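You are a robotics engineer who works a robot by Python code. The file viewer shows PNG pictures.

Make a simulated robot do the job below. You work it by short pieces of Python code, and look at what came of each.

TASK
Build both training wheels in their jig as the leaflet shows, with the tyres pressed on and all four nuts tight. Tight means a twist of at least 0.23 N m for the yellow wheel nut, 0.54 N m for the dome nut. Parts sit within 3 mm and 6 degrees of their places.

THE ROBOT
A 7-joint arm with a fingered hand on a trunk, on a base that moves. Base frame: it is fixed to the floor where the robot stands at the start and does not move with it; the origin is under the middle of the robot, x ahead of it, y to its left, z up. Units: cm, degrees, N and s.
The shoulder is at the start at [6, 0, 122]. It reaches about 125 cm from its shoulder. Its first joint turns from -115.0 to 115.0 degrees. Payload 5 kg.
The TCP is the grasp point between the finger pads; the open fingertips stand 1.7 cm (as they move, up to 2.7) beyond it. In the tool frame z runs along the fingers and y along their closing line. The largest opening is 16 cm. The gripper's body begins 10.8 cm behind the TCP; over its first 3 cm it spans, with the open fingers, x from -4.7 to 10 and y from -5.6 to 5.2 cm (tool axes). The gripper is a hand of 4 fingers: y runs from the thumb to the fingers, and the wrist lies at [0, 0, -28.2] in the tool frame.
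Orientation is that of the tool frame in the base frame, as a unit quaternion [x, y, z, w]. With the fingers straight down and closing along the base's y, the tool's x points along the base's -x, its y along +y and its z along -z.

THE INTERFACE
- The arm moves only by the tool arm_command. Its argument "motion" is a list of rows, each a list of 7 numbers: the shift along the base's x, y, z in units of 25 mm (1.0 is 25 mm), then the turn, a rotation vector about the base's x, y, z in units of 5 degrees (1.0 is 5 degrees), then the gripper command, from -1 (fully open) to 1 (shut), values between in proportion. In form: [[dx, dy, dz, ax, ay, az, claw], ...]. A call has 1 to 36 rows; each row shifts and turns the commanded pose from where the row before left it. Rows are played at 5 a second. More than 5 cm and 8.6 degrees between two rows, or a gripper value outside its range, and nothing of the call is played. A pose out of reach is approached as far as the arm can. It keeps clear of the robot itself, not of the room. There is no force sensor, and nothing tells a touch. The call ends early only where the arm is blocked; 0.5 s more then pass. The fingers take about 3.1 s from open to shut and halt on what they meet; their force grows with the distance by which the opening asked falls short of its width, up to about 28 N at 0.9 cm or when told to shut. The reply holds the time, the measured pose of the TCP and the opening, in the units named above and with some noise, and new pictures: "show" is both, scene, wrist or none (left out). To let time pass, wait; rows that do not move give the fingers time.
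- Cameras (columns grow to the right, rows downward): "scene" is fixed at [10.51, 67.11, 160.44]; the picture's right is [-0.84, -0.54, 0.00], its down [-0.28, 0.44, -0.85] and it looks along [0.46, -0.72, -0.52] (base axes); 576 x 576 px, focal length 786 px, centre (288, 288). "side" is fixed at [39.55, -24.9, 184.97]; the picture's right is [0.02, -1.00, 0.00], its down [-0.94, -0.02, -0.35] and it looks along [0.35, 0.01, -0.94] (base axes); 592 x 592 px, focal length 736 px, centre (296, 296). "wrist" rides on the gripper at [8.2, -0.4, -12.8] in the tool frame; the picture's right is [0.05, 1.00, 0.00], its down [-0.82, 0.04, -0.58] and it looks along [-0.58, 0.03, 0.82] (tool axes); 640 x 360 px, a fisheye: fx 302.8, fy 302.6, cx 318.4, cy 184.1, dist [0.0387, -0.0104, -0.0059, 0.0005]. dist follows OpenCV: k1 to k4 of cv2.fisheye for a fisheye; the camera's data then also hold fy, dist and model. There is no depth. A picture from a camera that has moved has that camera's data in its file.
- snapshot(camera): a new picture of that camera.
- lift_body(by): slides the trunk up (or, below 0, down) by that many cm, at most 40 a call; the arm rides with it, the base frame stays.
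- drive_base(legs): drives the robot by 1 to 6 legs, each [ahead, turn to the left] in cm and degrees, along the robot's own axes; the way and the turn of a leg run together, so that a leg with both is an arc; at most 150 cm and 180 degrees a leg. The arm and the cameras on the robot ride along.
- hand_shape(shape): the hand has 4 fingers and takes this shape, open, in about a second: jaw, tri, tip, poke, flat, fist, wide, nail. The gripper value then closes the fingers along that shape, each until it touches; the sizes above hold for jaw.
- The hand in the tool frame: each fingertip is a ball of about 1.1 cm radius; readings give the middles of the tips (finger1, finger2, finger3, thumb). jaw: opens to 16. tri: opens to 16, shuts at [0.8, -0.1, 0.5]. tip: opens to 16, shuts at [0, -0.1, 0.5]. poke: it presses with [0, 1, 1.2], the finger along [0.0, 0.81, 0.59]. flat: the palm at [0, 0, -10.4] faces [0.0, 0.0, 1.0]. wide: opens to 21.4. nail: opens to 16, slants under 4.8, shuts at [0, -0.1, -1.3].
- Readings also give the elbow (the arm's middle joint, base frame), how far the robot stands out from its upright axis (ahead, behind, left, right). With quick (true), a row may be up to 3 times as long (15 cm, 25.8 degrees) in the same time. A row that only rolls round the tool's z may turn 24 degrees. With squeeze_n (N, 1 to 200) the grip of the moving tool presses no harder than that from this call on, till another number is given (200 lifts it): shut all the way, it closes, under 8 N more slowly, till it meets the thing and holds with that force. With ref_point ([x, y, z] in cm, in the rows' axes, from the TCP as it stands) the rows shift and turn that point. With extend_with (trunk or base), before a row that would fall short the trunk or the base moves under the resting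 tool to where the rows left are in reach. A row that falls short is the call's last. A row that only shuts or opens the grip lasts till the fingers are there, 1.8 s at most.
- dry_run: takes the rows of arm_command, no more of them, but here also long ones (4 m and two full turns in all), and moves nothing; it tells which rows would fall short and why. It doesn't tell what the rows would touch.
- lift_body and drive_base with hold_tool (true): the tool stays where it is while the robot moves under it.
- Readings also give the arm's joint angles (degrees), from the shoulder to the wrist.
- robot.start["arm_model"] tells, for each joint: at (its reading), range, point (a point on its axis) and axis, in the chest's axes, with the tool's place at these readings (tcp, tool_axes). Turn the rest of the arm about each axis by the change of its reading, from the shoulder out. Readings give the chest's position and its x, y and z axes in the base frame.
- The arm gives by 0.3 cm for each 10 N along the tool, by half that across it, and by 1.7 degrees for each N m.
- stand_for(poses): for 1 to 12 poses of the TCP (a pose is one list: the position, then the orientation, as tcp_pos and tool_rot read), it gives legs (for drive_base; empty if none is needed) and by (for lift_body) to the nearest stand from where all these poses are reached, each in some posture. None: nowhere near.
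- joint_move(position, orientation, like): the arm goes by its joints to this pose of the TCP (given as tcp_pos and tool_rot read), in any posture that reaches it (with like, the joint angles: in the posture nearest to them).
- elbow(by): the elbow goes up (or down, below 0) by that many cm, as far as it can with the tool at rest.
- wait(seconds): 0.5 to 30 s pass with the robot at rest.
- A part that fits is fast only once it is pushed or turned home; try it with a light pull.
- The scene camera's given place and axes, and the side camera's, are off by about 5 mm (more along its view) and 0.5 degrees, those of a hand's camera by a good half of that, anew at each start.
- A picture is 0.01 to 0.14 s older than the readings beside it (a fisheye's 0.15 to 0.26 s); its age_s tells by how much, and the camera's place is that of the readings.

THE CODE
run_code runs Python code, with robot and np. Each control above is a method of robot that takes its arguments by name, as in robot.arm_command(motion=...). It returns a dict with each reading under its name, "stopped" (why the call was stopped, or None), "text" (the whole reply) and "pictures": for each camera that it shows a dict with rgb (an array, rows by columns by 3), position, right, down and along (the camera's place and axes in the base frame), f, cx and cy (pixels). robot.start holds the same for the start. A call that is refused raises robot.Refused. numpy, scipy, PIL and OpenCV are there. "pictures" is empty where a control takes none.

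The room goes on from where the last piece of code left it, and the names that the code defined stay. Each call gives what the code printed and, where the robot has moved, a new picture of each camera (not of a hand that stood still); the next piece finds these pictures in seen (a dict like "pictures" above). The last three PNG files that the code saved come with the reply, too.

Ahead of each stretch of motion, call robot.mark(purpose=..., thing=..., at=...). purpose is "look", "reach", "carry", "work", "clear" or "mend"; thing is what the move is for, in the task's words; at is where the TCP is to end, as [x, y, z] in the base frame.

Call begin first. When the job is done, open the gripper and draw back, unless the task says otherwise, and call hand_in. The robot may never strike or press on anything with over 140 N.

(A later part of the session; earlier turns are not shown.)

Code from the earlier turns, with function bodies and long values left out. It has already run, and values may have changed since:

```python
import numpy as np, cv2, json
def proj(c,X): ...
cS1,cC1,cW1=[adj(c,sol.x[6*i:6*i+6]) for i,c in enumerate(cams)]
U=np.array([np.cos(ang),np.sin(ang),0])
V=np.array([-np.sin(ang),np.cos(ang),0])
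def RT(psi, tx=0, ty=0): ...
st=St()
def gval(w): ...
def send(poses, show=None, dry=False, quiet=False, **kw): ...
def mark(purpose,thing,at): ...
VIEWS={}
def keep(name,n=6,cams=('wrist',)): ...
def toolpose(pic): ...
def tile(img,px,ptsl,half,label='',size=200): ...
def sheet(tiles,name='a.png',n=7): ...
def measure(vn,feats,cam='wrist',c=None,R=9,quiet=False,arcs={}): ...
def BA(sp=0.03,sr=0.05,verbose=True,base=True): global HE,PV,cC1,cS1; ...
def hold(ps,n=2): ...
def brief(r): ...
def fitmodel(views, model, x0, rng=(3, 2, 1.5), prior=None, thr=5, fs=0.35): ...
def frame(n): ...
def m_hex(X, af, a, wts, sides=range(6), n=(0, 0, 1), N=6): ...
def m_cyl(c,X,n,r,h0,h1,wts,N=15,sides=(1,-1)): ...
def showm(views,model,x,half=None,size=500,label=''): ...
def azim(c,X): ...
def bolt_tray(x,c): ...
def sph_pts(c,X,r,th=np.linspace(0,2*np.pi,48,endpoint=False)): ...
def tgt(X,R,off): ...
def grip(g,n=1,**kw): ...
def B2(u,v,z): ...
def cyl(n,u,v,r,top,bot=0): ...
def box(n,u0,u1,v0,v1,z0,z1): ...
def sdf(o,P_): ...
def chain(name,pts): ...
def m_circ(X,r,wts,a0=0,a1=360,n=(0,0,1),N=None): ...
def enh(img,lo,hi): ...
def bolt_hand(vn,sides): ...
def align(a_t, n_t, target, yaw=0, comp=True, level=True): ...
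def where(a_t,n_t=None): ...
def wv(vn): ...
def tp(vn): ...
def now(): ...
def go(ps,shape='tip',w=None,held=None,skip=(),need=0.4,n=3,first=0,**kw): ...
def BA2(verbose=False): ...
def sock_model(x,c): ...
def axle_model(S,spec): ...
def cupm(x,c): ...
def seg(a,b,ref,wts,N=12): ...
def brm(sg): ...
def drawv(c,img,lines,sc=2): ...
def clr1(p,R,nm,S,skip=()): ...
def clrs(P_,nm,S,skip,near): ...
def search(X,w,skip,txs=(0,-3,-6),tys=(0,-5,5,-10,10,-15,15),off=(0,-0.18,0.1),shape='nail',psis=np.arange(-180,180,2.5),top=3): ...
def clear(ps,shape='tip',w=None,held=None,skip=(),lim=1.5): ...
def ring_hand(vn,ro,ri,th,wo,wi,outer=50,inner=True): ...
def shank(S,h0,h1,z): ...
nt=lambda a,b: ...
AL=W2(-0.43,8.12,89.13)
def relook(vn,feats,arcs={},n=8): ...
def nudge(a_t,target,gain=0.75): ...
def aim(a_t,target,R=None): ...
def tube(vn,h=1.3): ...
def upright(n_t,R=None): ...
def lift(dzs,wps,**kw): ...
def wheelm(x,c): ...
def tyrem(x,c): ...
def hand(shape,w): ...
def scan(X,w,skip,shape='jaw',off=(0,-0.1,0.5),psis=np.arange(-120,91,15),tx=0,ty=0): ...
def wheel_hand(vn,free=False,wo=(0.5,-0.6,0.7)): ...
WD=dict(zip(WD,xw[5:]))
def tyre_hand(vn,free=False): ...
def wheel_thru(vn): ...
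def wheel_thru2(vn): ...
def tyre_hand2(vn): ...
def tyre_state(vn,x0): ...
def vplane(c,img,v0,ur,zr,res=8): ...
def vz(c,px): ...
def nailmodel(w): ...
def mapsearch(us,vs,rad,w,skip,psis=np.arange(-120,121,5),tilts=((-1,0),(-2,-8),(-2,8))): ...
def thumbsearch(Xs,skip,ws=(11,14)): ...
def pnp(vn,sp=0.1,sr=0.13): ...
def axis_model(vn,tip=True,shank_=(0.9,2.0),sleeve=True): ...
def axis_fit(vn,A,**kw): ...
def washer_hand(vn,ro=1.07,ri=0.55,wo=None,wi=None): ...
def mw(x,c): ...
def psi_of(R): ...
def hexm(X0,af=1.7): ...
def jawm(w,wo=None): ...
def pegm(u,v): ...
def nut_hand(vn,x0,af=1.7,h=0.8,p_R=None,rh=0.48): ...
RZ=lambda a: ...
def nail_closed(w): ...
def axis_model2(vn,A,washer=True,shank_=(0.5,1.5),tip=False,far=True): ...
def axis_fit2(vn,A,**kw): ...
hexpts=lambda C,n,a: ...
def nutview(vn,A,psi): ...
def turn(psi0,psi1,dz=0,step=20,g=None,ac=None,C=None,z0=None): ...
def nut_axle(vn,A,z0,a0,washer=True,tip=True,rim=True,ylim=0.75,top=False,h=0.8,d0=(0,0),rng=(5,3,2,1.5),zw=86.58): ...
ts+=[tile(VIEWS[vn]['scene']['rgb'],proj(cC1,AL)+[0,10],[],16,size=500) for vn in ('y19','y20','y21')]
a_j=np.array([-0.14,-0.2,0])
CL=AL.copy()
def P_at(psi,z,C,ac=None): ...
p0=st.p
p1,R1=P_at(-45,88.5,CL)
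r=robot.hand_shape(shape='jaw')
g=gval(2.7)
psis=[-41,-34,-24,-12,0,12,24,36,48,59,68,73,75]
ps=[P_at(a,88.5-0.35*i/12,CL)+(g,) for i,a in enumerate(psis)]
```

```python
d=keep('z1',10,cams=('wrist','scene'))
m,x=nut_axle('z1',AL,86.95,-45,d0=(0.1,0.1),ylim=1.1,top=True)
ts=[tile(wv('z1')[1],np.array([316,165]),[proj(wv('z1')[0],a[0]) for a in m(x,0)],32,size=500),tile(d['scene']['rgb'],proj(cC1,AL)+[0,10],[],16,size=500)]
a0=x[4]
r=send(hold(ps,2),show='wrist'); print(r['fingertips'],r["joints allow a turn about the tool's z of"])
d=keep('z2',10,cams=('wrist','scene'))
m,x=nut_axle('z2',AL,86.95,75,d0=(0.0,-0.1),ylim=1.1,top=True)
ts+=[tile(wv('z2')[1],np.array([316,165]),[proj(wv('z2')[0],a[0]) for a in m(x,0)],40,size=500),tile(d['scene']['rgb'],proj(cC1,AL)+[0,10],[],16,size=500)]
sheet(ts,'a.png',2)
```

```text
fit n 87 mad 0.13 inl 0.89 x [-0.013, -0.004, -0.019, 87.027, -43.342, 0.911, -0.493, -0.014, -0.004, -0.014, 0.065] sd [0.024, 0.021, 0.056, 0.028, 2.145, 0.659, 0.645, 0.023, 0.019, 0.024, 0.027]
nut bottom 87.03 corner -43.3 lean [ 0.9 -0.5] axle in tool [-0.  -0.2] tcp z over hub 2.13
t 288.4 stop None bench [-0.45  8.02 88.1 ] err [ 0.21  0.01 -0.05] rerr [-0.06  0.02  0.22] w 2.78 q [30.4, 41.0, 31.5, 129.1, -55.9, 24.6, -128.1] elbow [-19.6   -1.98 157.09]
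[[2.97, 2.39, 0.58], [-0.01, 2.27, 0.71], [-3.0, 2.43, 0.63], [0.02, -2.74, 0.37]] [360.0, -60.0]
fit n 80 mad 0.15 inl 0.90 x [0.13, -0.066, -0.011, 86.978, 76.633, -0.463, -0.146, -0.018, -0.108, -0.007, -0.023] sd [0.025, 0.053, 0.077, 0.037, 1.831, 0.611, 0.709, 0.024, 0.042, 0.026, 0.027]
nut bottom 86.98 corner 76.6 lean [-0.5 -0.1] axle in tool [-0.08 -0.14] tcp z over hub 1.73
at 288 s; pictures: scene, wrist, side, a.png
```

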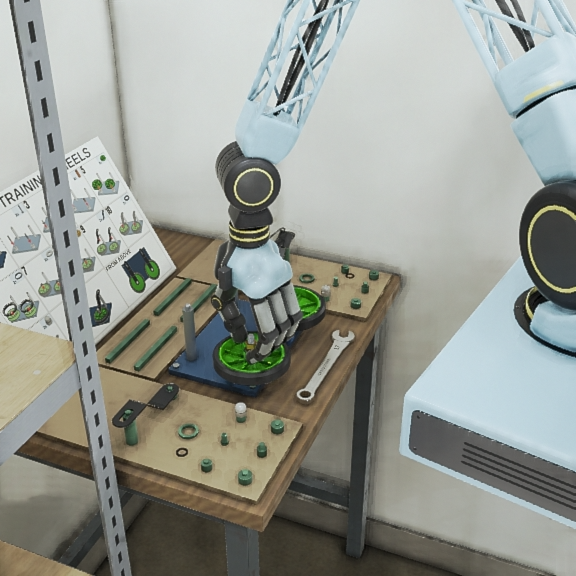

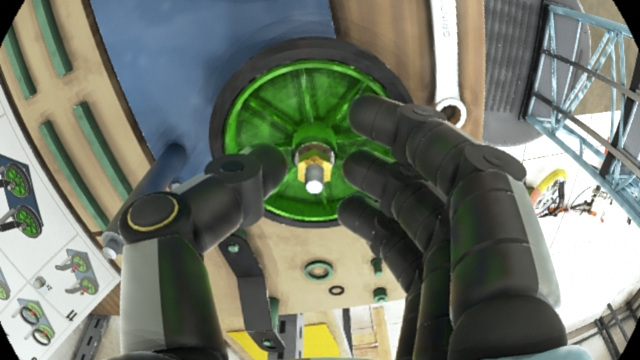

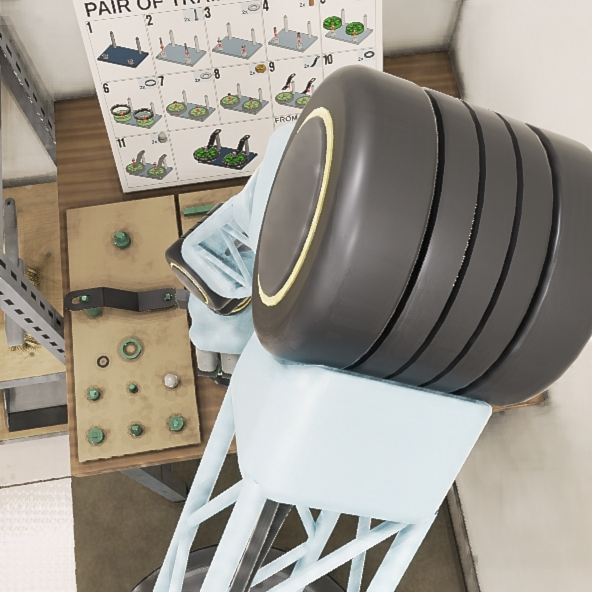

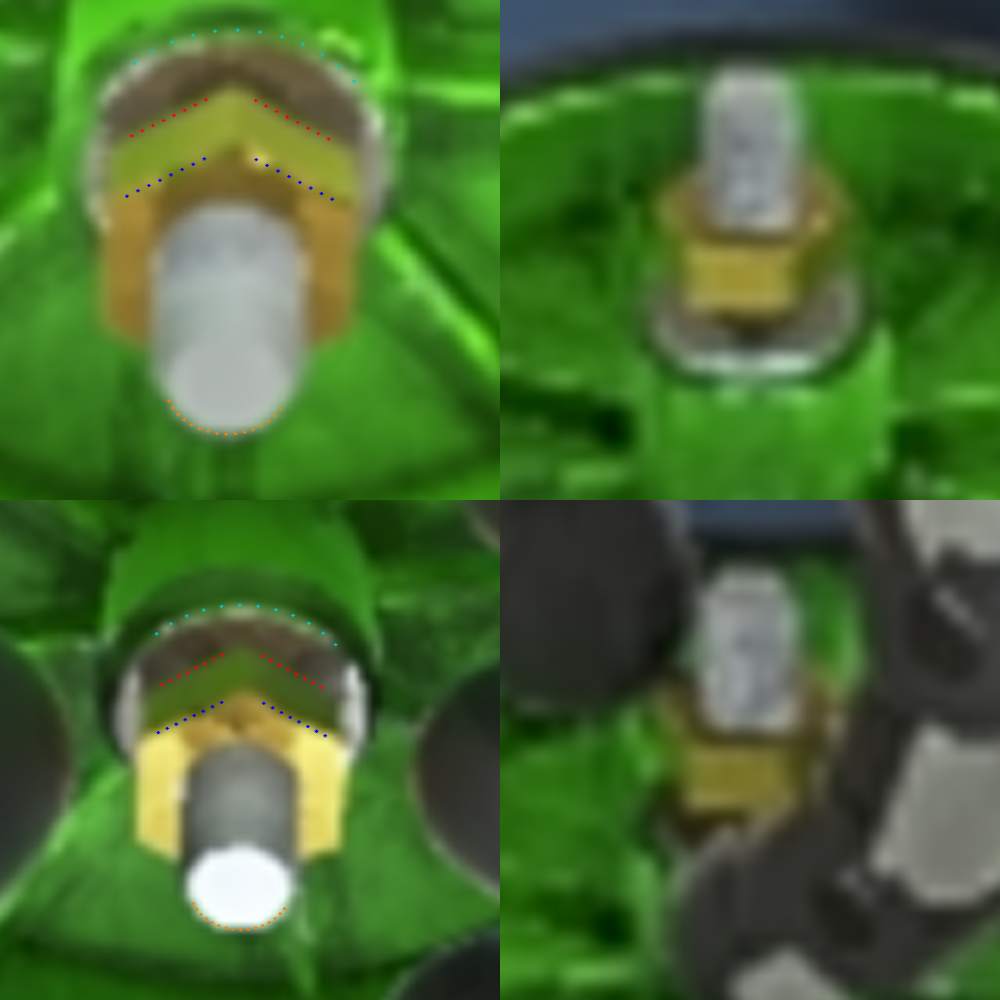

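```python
def stroke(psi0,psi1,z0,z1,C,g,step=22,ease=True,ac=None):
    D=abs(psi1-psi0); sg=np.sign(psi1-psi0)
    n=int(np.ceil((D+(step if ease else 0))/step-1e-6)); wts=np.ones(n)
    if ease and n>=3: wts[0]=0.5; wts[-1]=0.5
    f=np.cumsum(wts)/wts.sum()
    return [P_at(psi0+sg*D*a,z0+(z1-z0)*a,C,ac)+(g,) for a in f]
g=gval(1.15)
ps=[(st.p,st.R,g)]*2+stroke(75,-285,88.15,88.0,CL,g)
print(send(ps,dry=True))
mark('work','yellow wheel nut',ps[-1][0])
r=send(hold(ps,2),show='wrist',squeeze_n=200); print(r['fingertips'],r["joints allow a turn about the tool's z of"])
d=keep('z3',10,cams=('wrist','scene'))
m,x=nut_axle('z3',AL,86.85,75,d0=(0.0,-0.1),ylim=0.7,top=True,rim=False)
ts=[tile(wv('z3')[1],np.array([316,165]),[proj(wv('z3')[0],a[0]) for a in m(x,0)],40,size=600),tile(d['scene']['rgb'],proj(cC1,AL)+[0,10],[],16,size=600)]
sheet(ts,'a.png',2)
```

```text
every row is in reach
fingertips at the last pose, as now bent (base frame): [[66.9, -19.3, 87.3], [67.2, -16.4, 87.2], [67.4, -13.4, 87.3], [72.2, -16.8, 87.5]]
t 293.9 stop None bench [-0.59  7.97 87.96] err [ 0.07 -0.05 -0.04] rerr [-0.08  0.13  0.12] w 1.23 q [-33.0, 45.9, -42.3, 129.0, 66.4, 31.7, 122.0] elbow [-11.45  31.35 154.51]
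[[2.93, 1.51, 0.53], [0.03, 1.73, 0.63], [-3.08, 1.31, 0.49], [0.02, -1.92, 0.44]] [60.0, -360.0]
fit n 60 mad 0.11 inl 0.93 x [-0.185, -0.084, 0.002, 86.858, 81.973, -3.616, 1.756, 0.0, -0.0, -0.019, -0.02] sd [0.023, 0.063, 0.09, 0.04, 1.567, 0.563, 0.863, 0.027, 0.027, 0.026, 0.03]
nut bottom 86.86 corner 82.0 lean [-3.6  1.8] axle in tool [-0.05  0.04] tcp z over hub 1.58
at 294 s; pictures: scene, wrist, side, a.png
```

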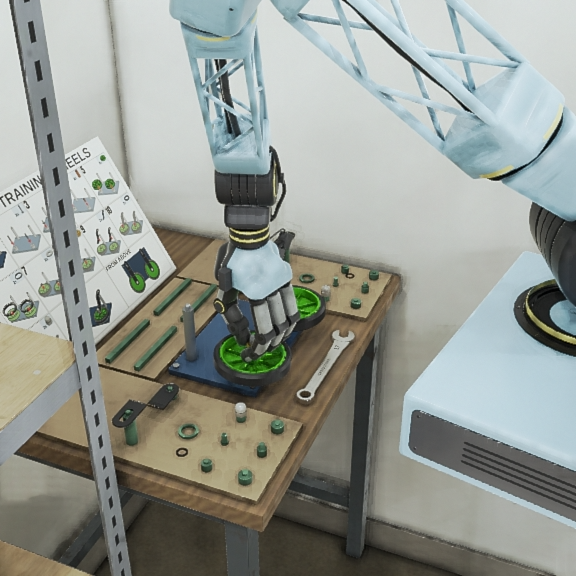

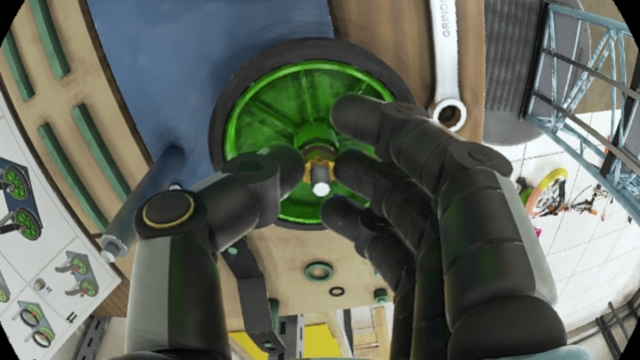

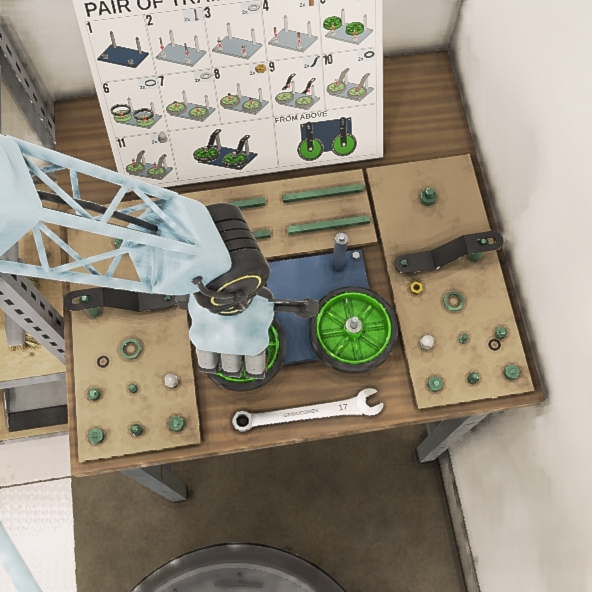

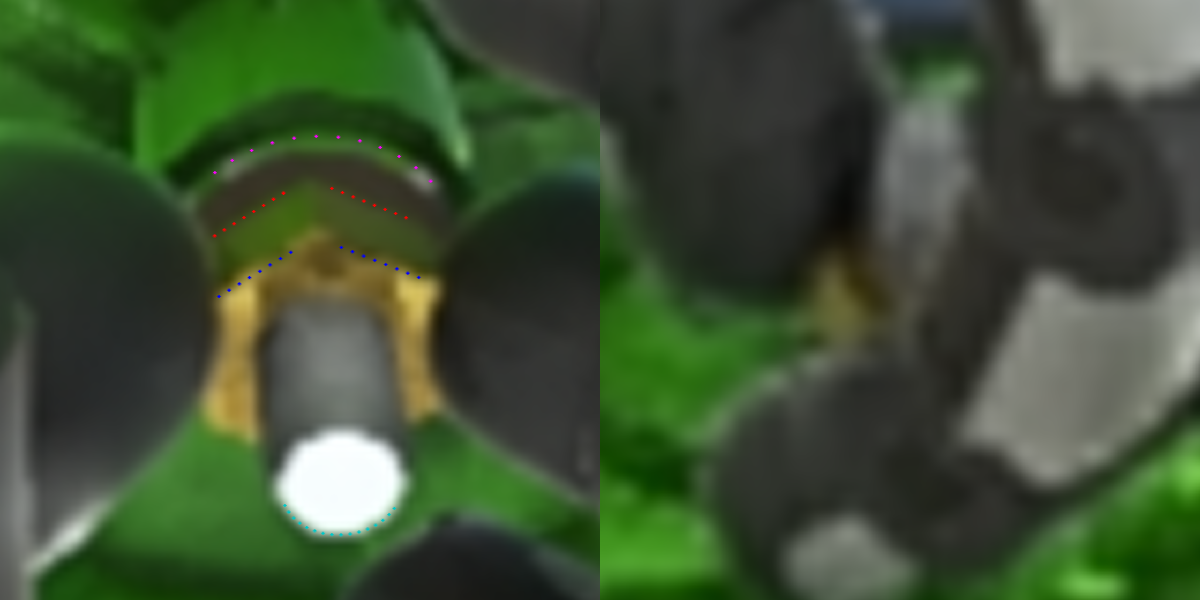

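```python
a_j=np.array([-0.14,-0.05,0]); go_=gval(2.8); g=gval(1.15)
ps=[(st.p,st.R,go_)]+stroke(-285,82,88.0,88.02,CL,go_,step=23)
r=send(ps,quiet=True)
ps=[(st.p,st.R,g)]*2+stroke(82,-278,88.02,87.93,CL,g)
r=send(hold(ps,2),show='wrist'); print(r['fingertips'],r["joints allow a turn about the tool's z of"])
d=keep('z4',10,cams=('wrist','scene'))
m,x=nut_axle('z4',AL,86.7,88,d0=(0.0,-0.1),ylim=0.7,top=True,rim=False)
ts=[tile(wv('z4')[1],np.array([316,165]),[proj(wv('z4')[0],a[0]) for a in m(x,0)],40,size=600),tile(wv('z4')[1],np.array([316,165]),[],40,size=600)]
sheet(ts,'a.png',2)
```

```text
t 304.7 stop None bench [-0.49  8.04 87.85] err [ 0.    0.06 -0.08] rerr [ 0.03 -0.09 -0.12] w 1.21 q [-32.1, 45.6, -41.2, 129.0, 66.3, 30.8, 115.1] elbow [-11.7   30.85 154.6 ]
[[2.99, 1.56, 0.61], [0.1, 1.89, 0.57], [-3.04, 1.58, 0.5], [0.02, -1.91, 0.44]] [60.0, -360.0]
fit n 57 mad 0.14 inl 0.89 x [-0.131, 0.093, -0.029, 86.716, 89.935, -2.48, -0.068, 0.0, -0.0, -0.009, -0.104] sd [0.018, 0.069, 0.088, 0.051, 1.758, 0.531, 0.782, 0.027, 0.027, 0.024, 0.034]
nut bottom 86.72 corner 89.9 lean [-2.5 -0.1] axle in tool [-0.06  0.09] tcp z over hub 1.48
at 305 s; pictures: scene, wrist, side, a.png
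```

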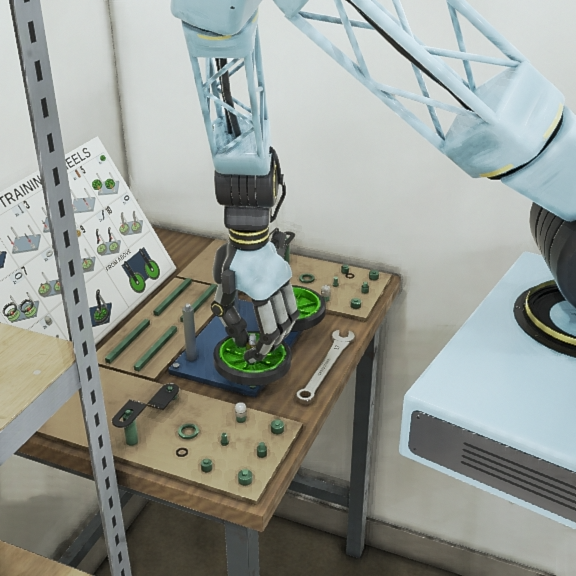

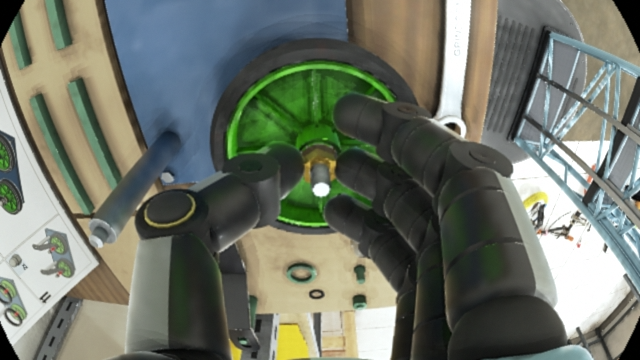

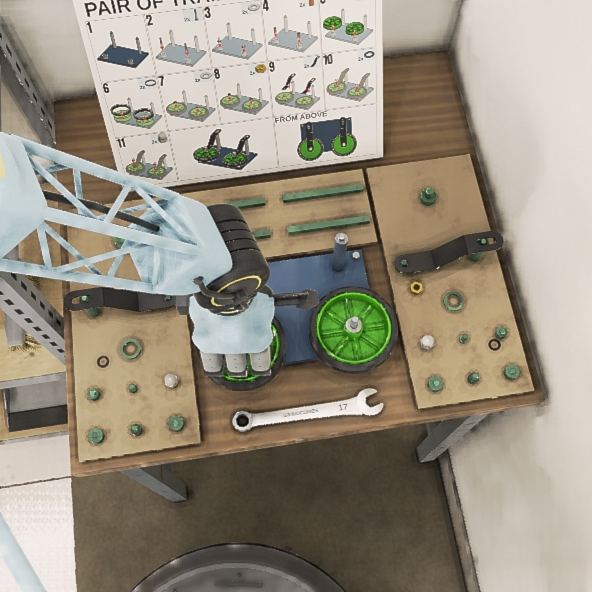

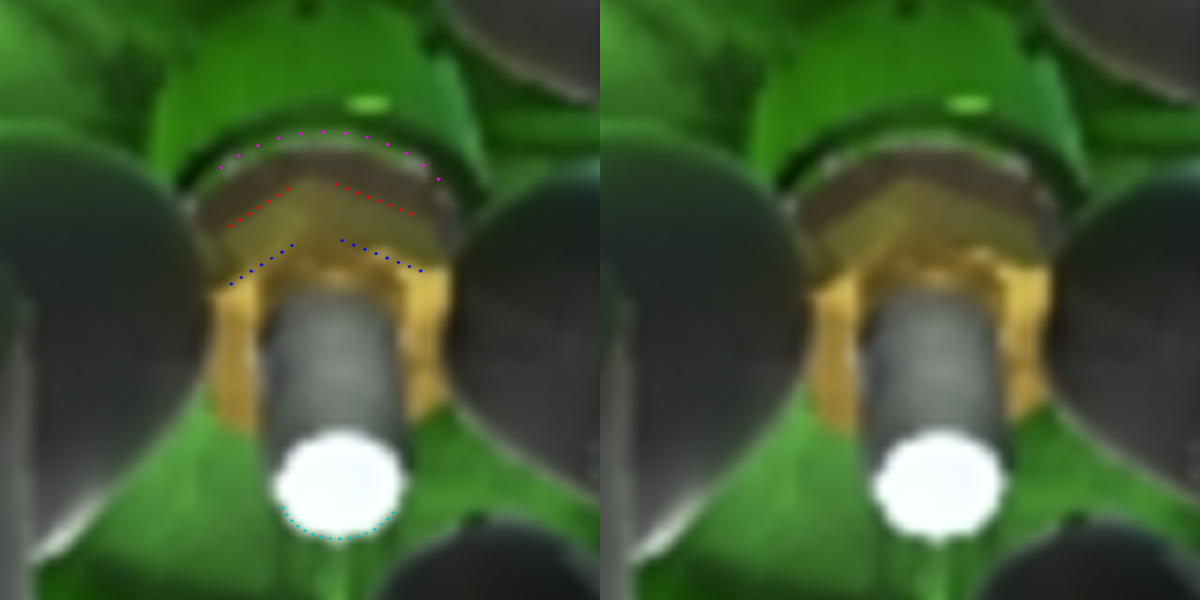

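```python
ps=[(st.p,st.R,go_)]+stroke(-278,90,87.93,87.95,CL,go_,step=23)
r=send(ps,quiet=True)
g=1.0
ps=[(st.p,st.R,g)]*2+stroke(90,-130,87.95,87.9,CL,g)
r=send(hold(ps,2),show='wrist'); print(r['fingertips'],r["joints allow a turn about the tool's z of"])
d=keep('z5',10,cams=('wrist','scene'))
m,x=nut_axle('z5',AL,86.65,-125,d0=(0.1,0.0),ylim=0.7,top=True,rim=False)
ts=[tile(wv('z5')[1],np.array([316,165]),[proj(wv('z5')[0],a[0]) for a in m(x,0)],40,size=500),tile(wv('z5')[1],np.array([316,165]),[],40,size=500),tile(d['scene']['rgb'],proj(cC1,AL)+[0,10],[],16,size=500)]
sheet(ts,'a.png',3)
```

```text
t 313.8 stop None bench [-0.34  8.24 88.59] err [-0.04  0.04  0.69] rerr [ 0.27 -0.24 -0.72] w 0.31 q [-5.9, 36.4, -10.1, 128.8, 23.2, 16.3, 5.4] elbow [-15.32  15.99 159.52]
[[3.0, 0.59, 0.5], [0.06, 1.28, 0.63], [-2.99, 0.32, 0.51], [0.01, -1.06, 0.09]] [210.0, -260.0]
fit n 46 mad 0.18 inl 0.91 x [-0.13, -0.057, 0.353, 85.497, -109.524, 5.512, 0.182, -0.0, 0.0, 0.297, 0.112] sd [0.05, 0.056, 0.08, 0.107, 2.76, 0.855, 0.823, 0.027, 0.027, 0.039, 0.036]
nut bottom 85.50 corner -109.5 lean [5.5 0.2] axle in tool [-0.27 -0.05] tcp z over hub 1.86
at 314 s; pictures: scene, wrist, side, a.png
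```

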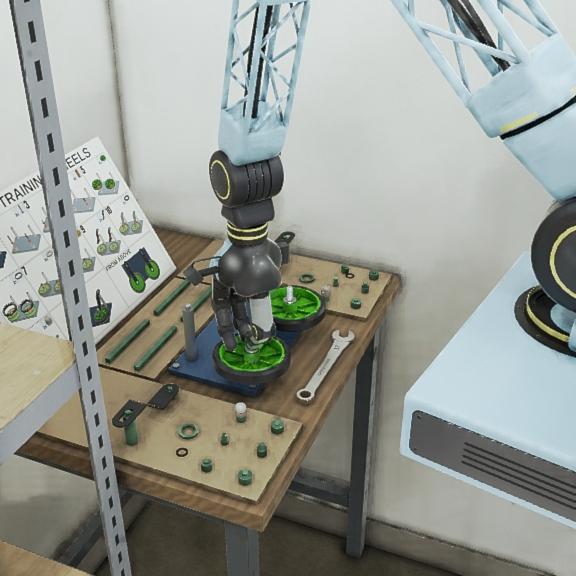

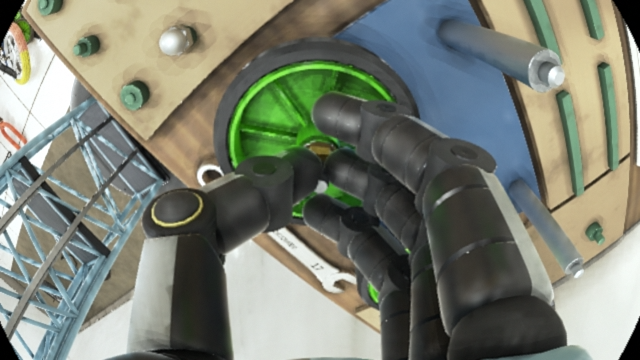

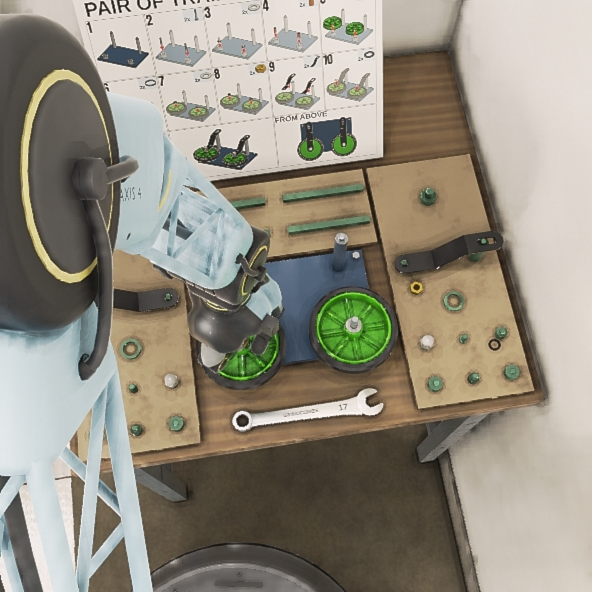

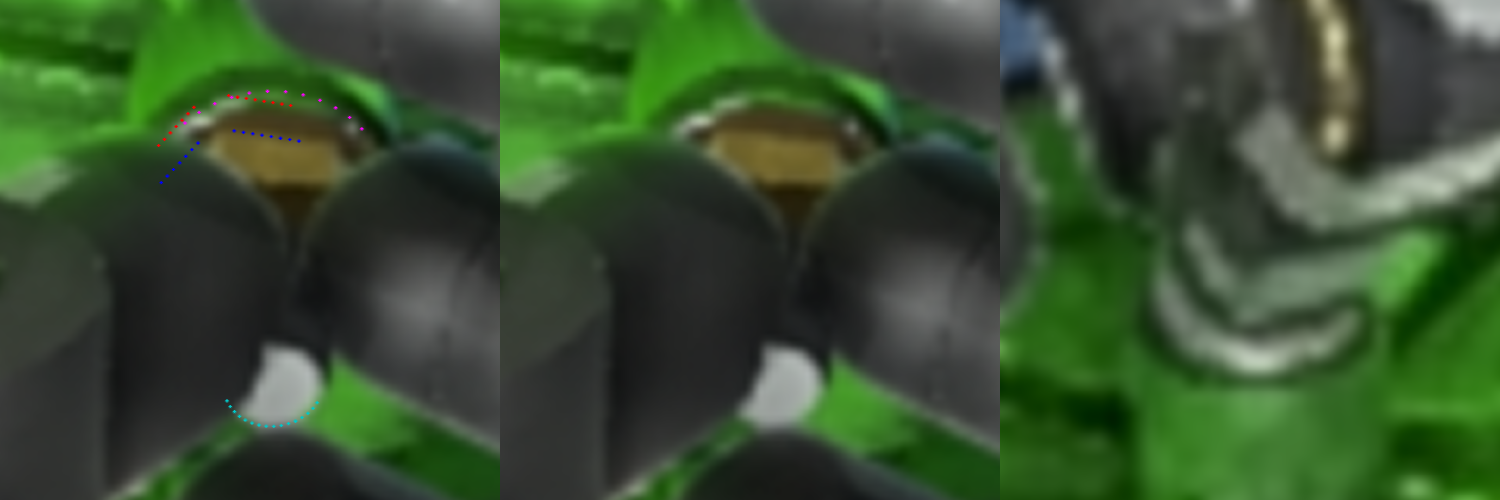

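```python
r=grip(gval(3.0),3); print(r['fingertips'])
d=keep('z6',10,cams=('wrist','scene'))
ts=[]
m,x=nut_axle('z6',AL,86.65,-110+0,d0=(0.1,0.0),ylim=1.1,top=True,rim=False)
ts=[tile(wv('z6')[1],np.array([316,165]),[proj(wv('z6')[0],a[0]) for a in m(x,0)],40,size=500),tile(wv('z6')[1],np.array([316,165]),[],40,size=500),tile(d['scene']['rgb'],proj(cC1,AL)+[0,10],[],16,size=500)]
sheet(ts,'a.png',3)
```

```text
t 315.6 stop None bench [-0.39  8.14 87.82] err [-0.08 -0.07 -0.08] rerr [ 0.19 -0.11 -0.22] w 3.05 q [-5.4, 37.0, -9.7, 128.8, 23.1, 15.7, 4.8] elbow [-14.58  15.85 159.5 ]
[[2.95, 2.52, 0.62], [0.03, 2.55, 0.64], [-3.01, 2.54, 0.65], [0.01, -2.91, 0.37]]
fit n 72 mad 0.19 inl 0.88 x [0.002, 0.027, -0.056, 86.6, -102.546, -0.04, 0.184, -0.0, -0.0, 0.082, 0.091] sd [0.037, 0.05, 0.08, 0.059, 1.782, 0.586, 0.734, 0.027, 0.027, 0.027, 0.031]
nut bottom 86.60 corner -102.5 lean [-0.   0.2] axle in tool [-0.02 -0.03] tcp z over hub 1.50
at 316 s; pictures: scene, wrist, side, a.png
```

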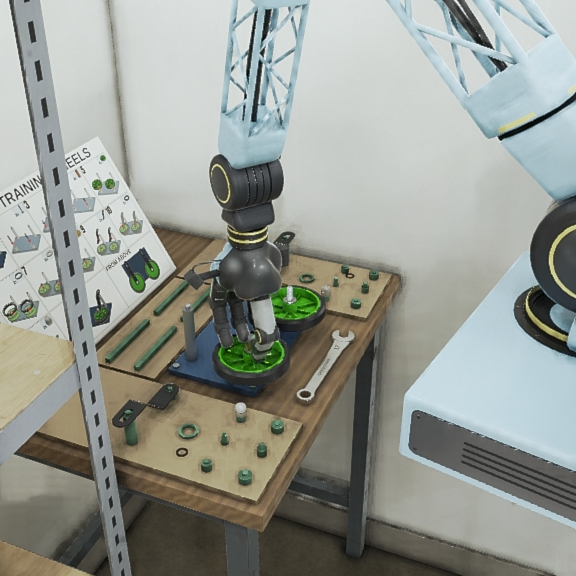

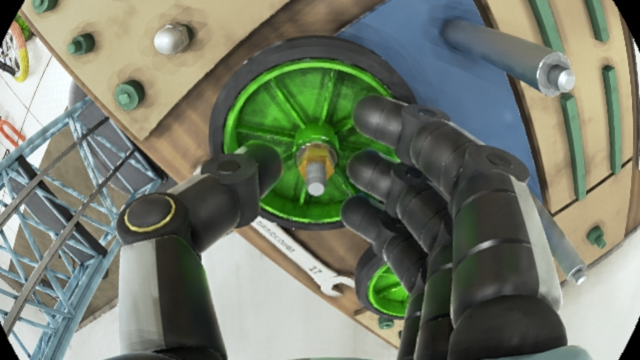

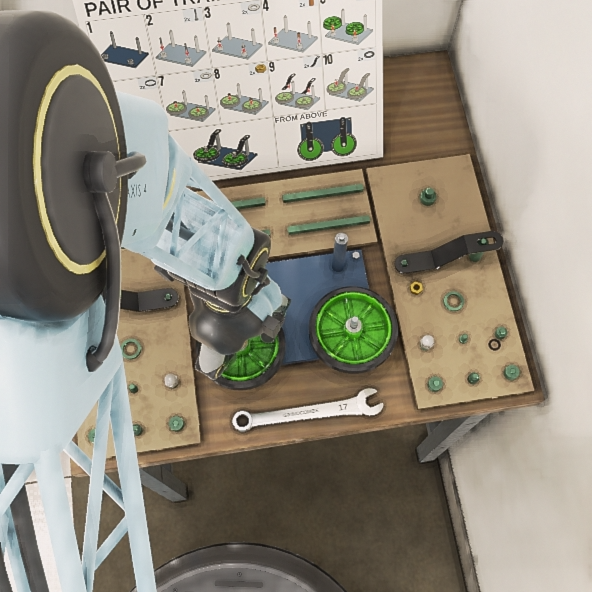

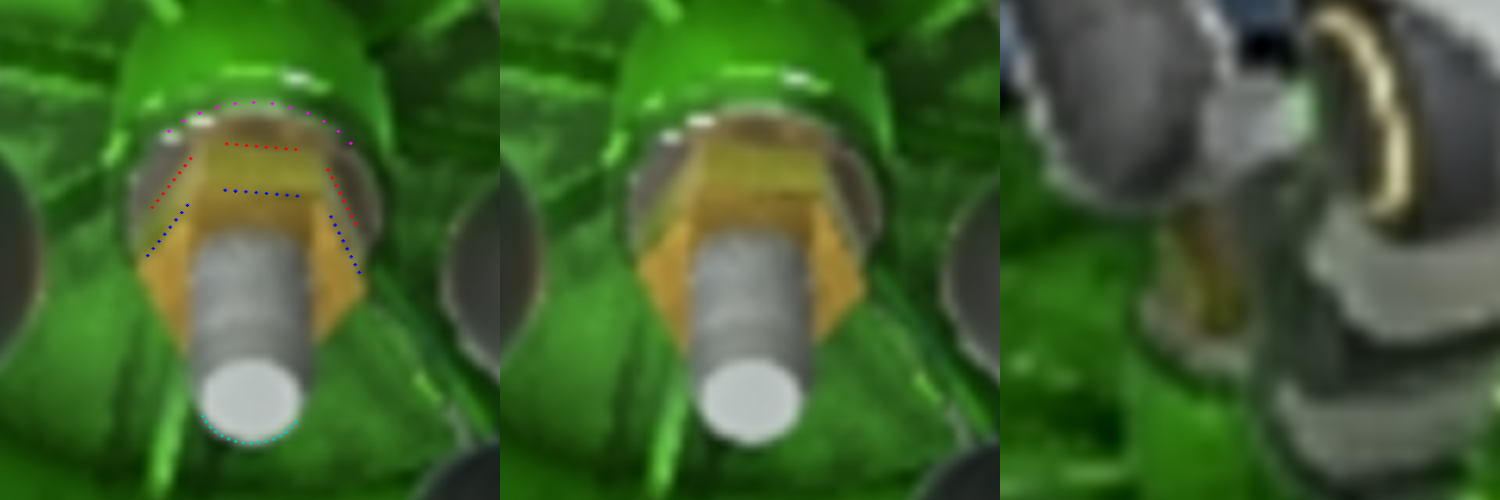

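```python
ps=stroke(-130,-102,87.9,87.9,CL,go_,step=14,ease=False)
g=gval(1.15)
ps+=[(ps[-1][0],ps[-1][1],g)]*2+stroke(-102,-162,87.9,87.88,CL,g,step=15)
r=send(hold(ps,2),show='wrist'); print(r['fingertips'])
d=keep('z7',10,cams=('wrist','scene'))
m,x=nut_axle('z7',AL,86.6,-150,d0=(0.0,0.0),ylim=0.7,top=True,rim=False)
ts=[tile(wv('z7')[1],np.array([316,165]),[proj(wv('z7')[0],a[0]) for a in m(x,0)],40,size=500),tile(wv('z7')[1],np.array([316,165]),[],40,size=500),tile(d['scene']['rgb'],proj(cC1,AL)+[0,10],[],16,size=500)]
sheet(ts,'a.png',3)
```

```text
t 319.5 stop None bench [-0.35  7.97 87.76] err [-0.05 -0.15 -0.12] rerr [ 0.27 -0.08 -0.09] w 1.22 q [-10.4, 37.7, -15.6, 128.8, 35.1, 17.3, 25.5] elbow [-14.2   18.18 158.97]
[[3.0, 1.35, 0.51], [-0.06, 1.75, 0.58], [-3.02, 1.3, 0.59], [-0.05, -1.85, 0.47]]
fit n 45 mad 0.18 inl 0.84 x [0.235, 0.047, -0.044, 87.124, -162.582, -2.104, -0.139, 0.0, -0.0, 0.027, -0.252] sd [0.066, 0.037, 0.085, 0.063, 2.695, 0.998, 1.033, 0.027, 0.027, 0.042, 0.03]
nut bottom 87.12 corner -162.6 lean [-2.1 -0.1] axle in tool [ 0.22 -0.14] tcp z over hub 1.42
at 319 s; pictures: scene, wrist, side, a.png
```

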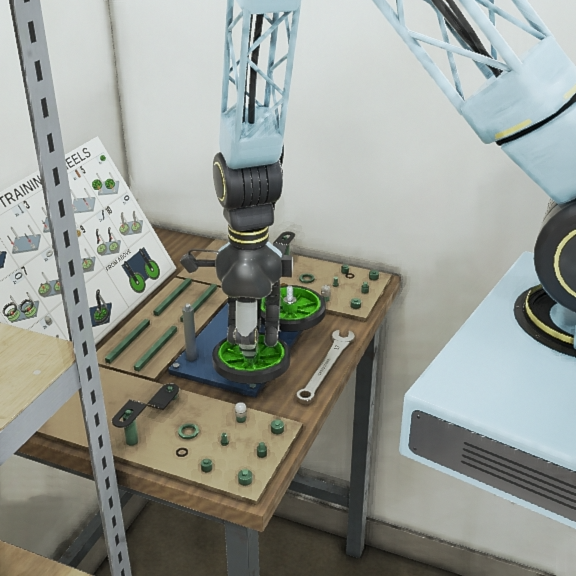

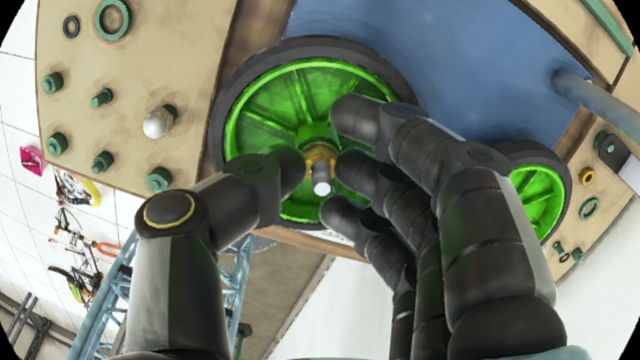

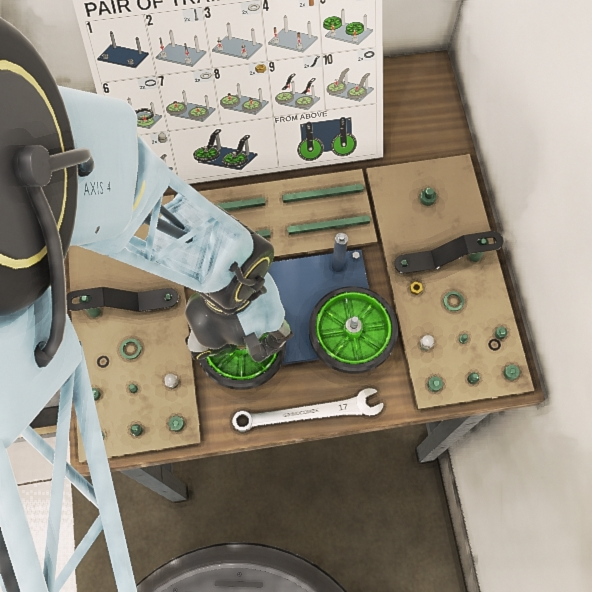

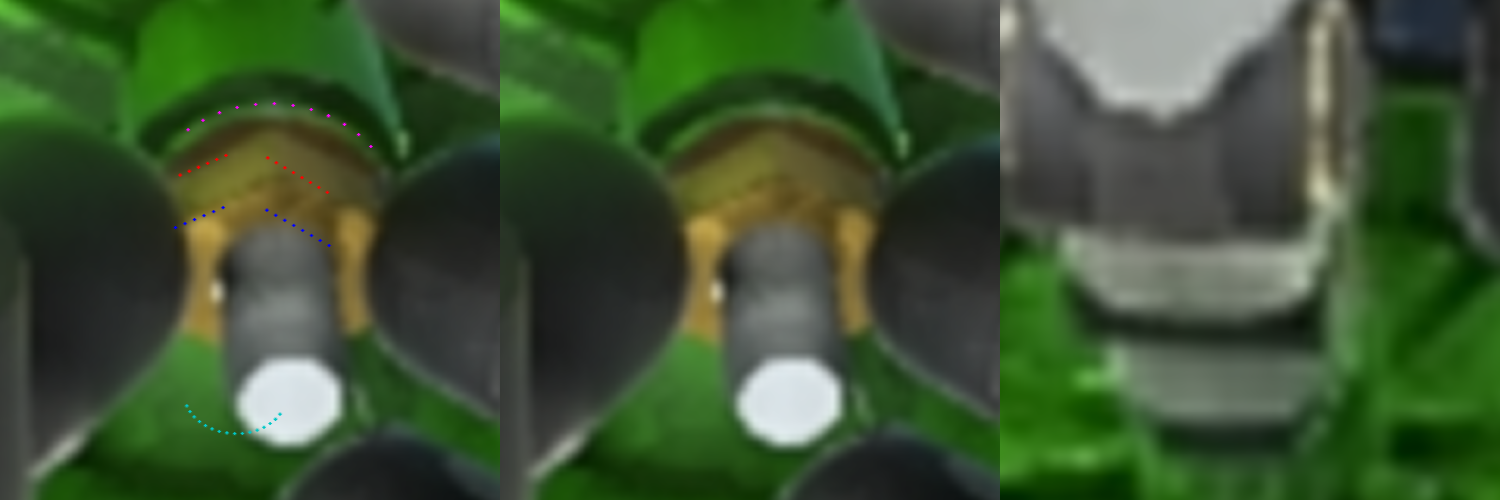

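```python
def d0_for(vn,xt,yt,A):
    p,R=toolpose(VIEWS[vn]['wrist']); e=p+R.apply([xt,yt,0])-A; return (e@U,e@V)
def nut_axle2(vn,A,z0,a0,lean=(0,0),**kw):
    return nut_axle(vn,A,z0,a0,d0=d0_for(vn,-0.05,0.12,A),**kw)
m,x=nut_axle2('z7',AL,86.6,-160,ylim=0.7,top=True,rim=False)
ts=[tile(wv('z7')[1],np.array([318,165]),[proj(wv('z7')[0],a[0]) for a in m(x,0)],32,size=500)]
ps=stroke(-162,-182,87.88,87.88,CL,g,step=10,ease=False)
r=send(hold(ps,2),show='wrist'); print(r['fingertips'])
d=keep('z8',10,cams=('wrist','scene'))
m,x=nut_axle2('z8',AL,86.6,-172,ylim=0.7,top=True,rim=False)
ts+=[tile(wv('z8')[1],np.array([318,165]),[proj(wv('z8')[0],a[0]) for a in m(x,0)],32,size=500),tile(wv('z8')[1],np.array([318,165]),[],32,size=500)]
sheet(ts,'a.png',3)
```

```text
fit n 60 mad 0.13 inl 0.93 x [0.203, -0.216, -0.05, 86.637, -158.548, -0.39, -3.472, 0.0, 0.0, 0.038, 0.039] sd [0.058, 0.031, 0.081, 0.049, 1.663, 0.731, 0.608, 0.027, 0.027, 0.03, 0.027]
nut bottom 86.64 corner -158.5 lean [-0.4 -3.5] axle in tool [0.1 0.1] tcp z over hub 1.43
t 320.8 stop None bench [-0.35  8.   87.72] err [-0.05 -0.07 -0.16] rerr [-0.21 -0.21  0.03] w 1.18 q [-14.5, 38.6, -20.2, 128.9, 42.1, 18.5, 39.4] elbow [-13.44  20.34 158.16]
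[[2.97, 1.54, 0.58], [-0.05, 1.74, 0.59], [-3.02, 1.4, 0.67], [-0.05, -1.85, 0.47]]
fit n 49 mad 0.16 inl 0.92 x [0.581, -0.072, -0.097, 86.751, -187.916, -11.252, -1.827, -0.0, 0.0, -0.269, 0.025] sd [0.078, 0.039, 0.083, 0.047, 3.113, 1.427, 0.988, 0.027, 0.027, 0.046, 0.032]
nut bottom 86.75 corner -187.9 lean [-11.3  -1.8] axle in tool [ 0.49 -0.05] tcp z over hub 1.43
at 321 s; pictures: scene, wrist, side, a.png
```

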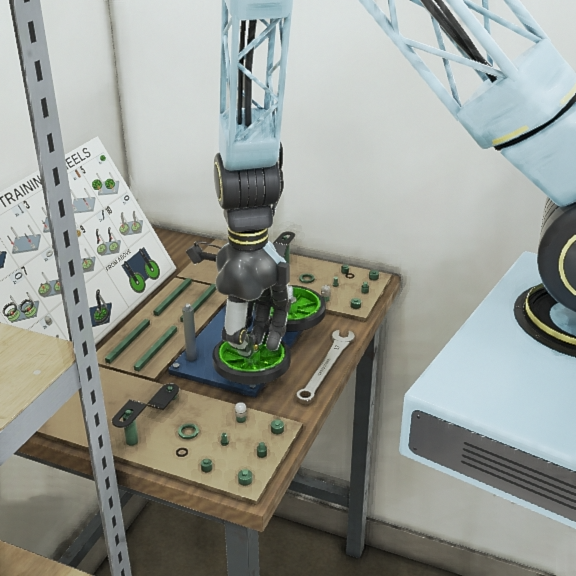

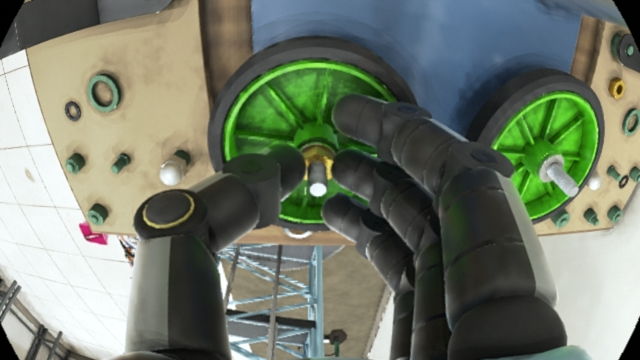

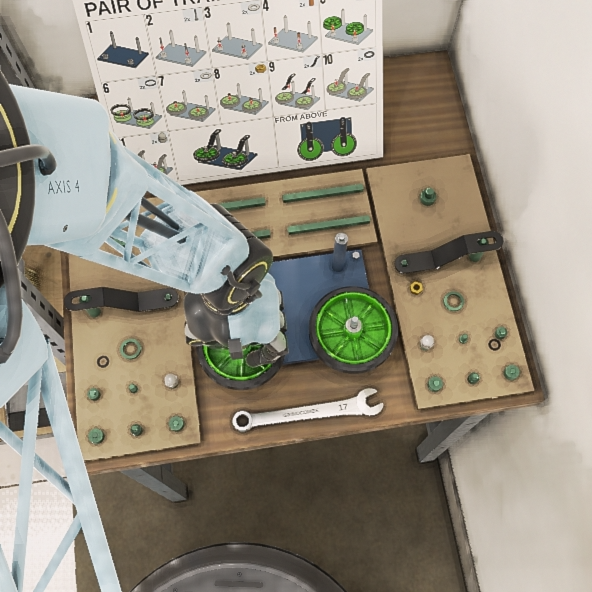

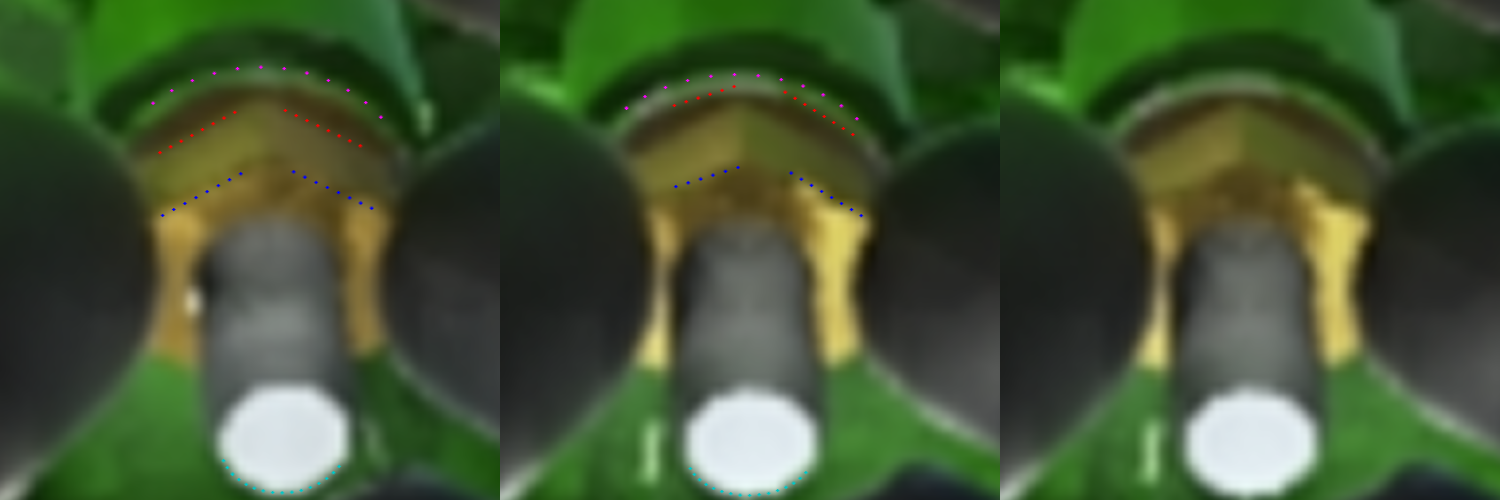

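```python
ps=stroke(-182,-227,87.88,87.88,CL,g,step=15,ease=False)
r=send(hold(ps,2),show='wrist'); print(r['fingertips'])
d=keep('z9',10,cams=('wrist','scene'))
ts=[tile(wv(v)[1],np.array([318,165]),[],32,v,size=500) for v in ('z8','z9')]+[tile(d['scene']['rgb'],proj(cC1,AL)+[0,10],[],16,size=500)]
sheet(ts,'a.png',3)
```

```text
t 322.1 stop None bench [-0.43  8.05 87.77] err [-0.07  0.06 -0.11] rerr [ 0.09 -0.07 -0.32] w 1.09 q [-23.4, 41.5, -30.8, 128.8, 56.3, 24.0, 72.2] elbow [-12.7   25.39 156.98]
[[2.97, 1.54, 0.58], [-0.05, 1.74, 0.59], [-3.02, 1.4, 0.67], [0.04, -1.9, 0.41]]
at 322 s; pictures: scene, wrist, side, a.png
```

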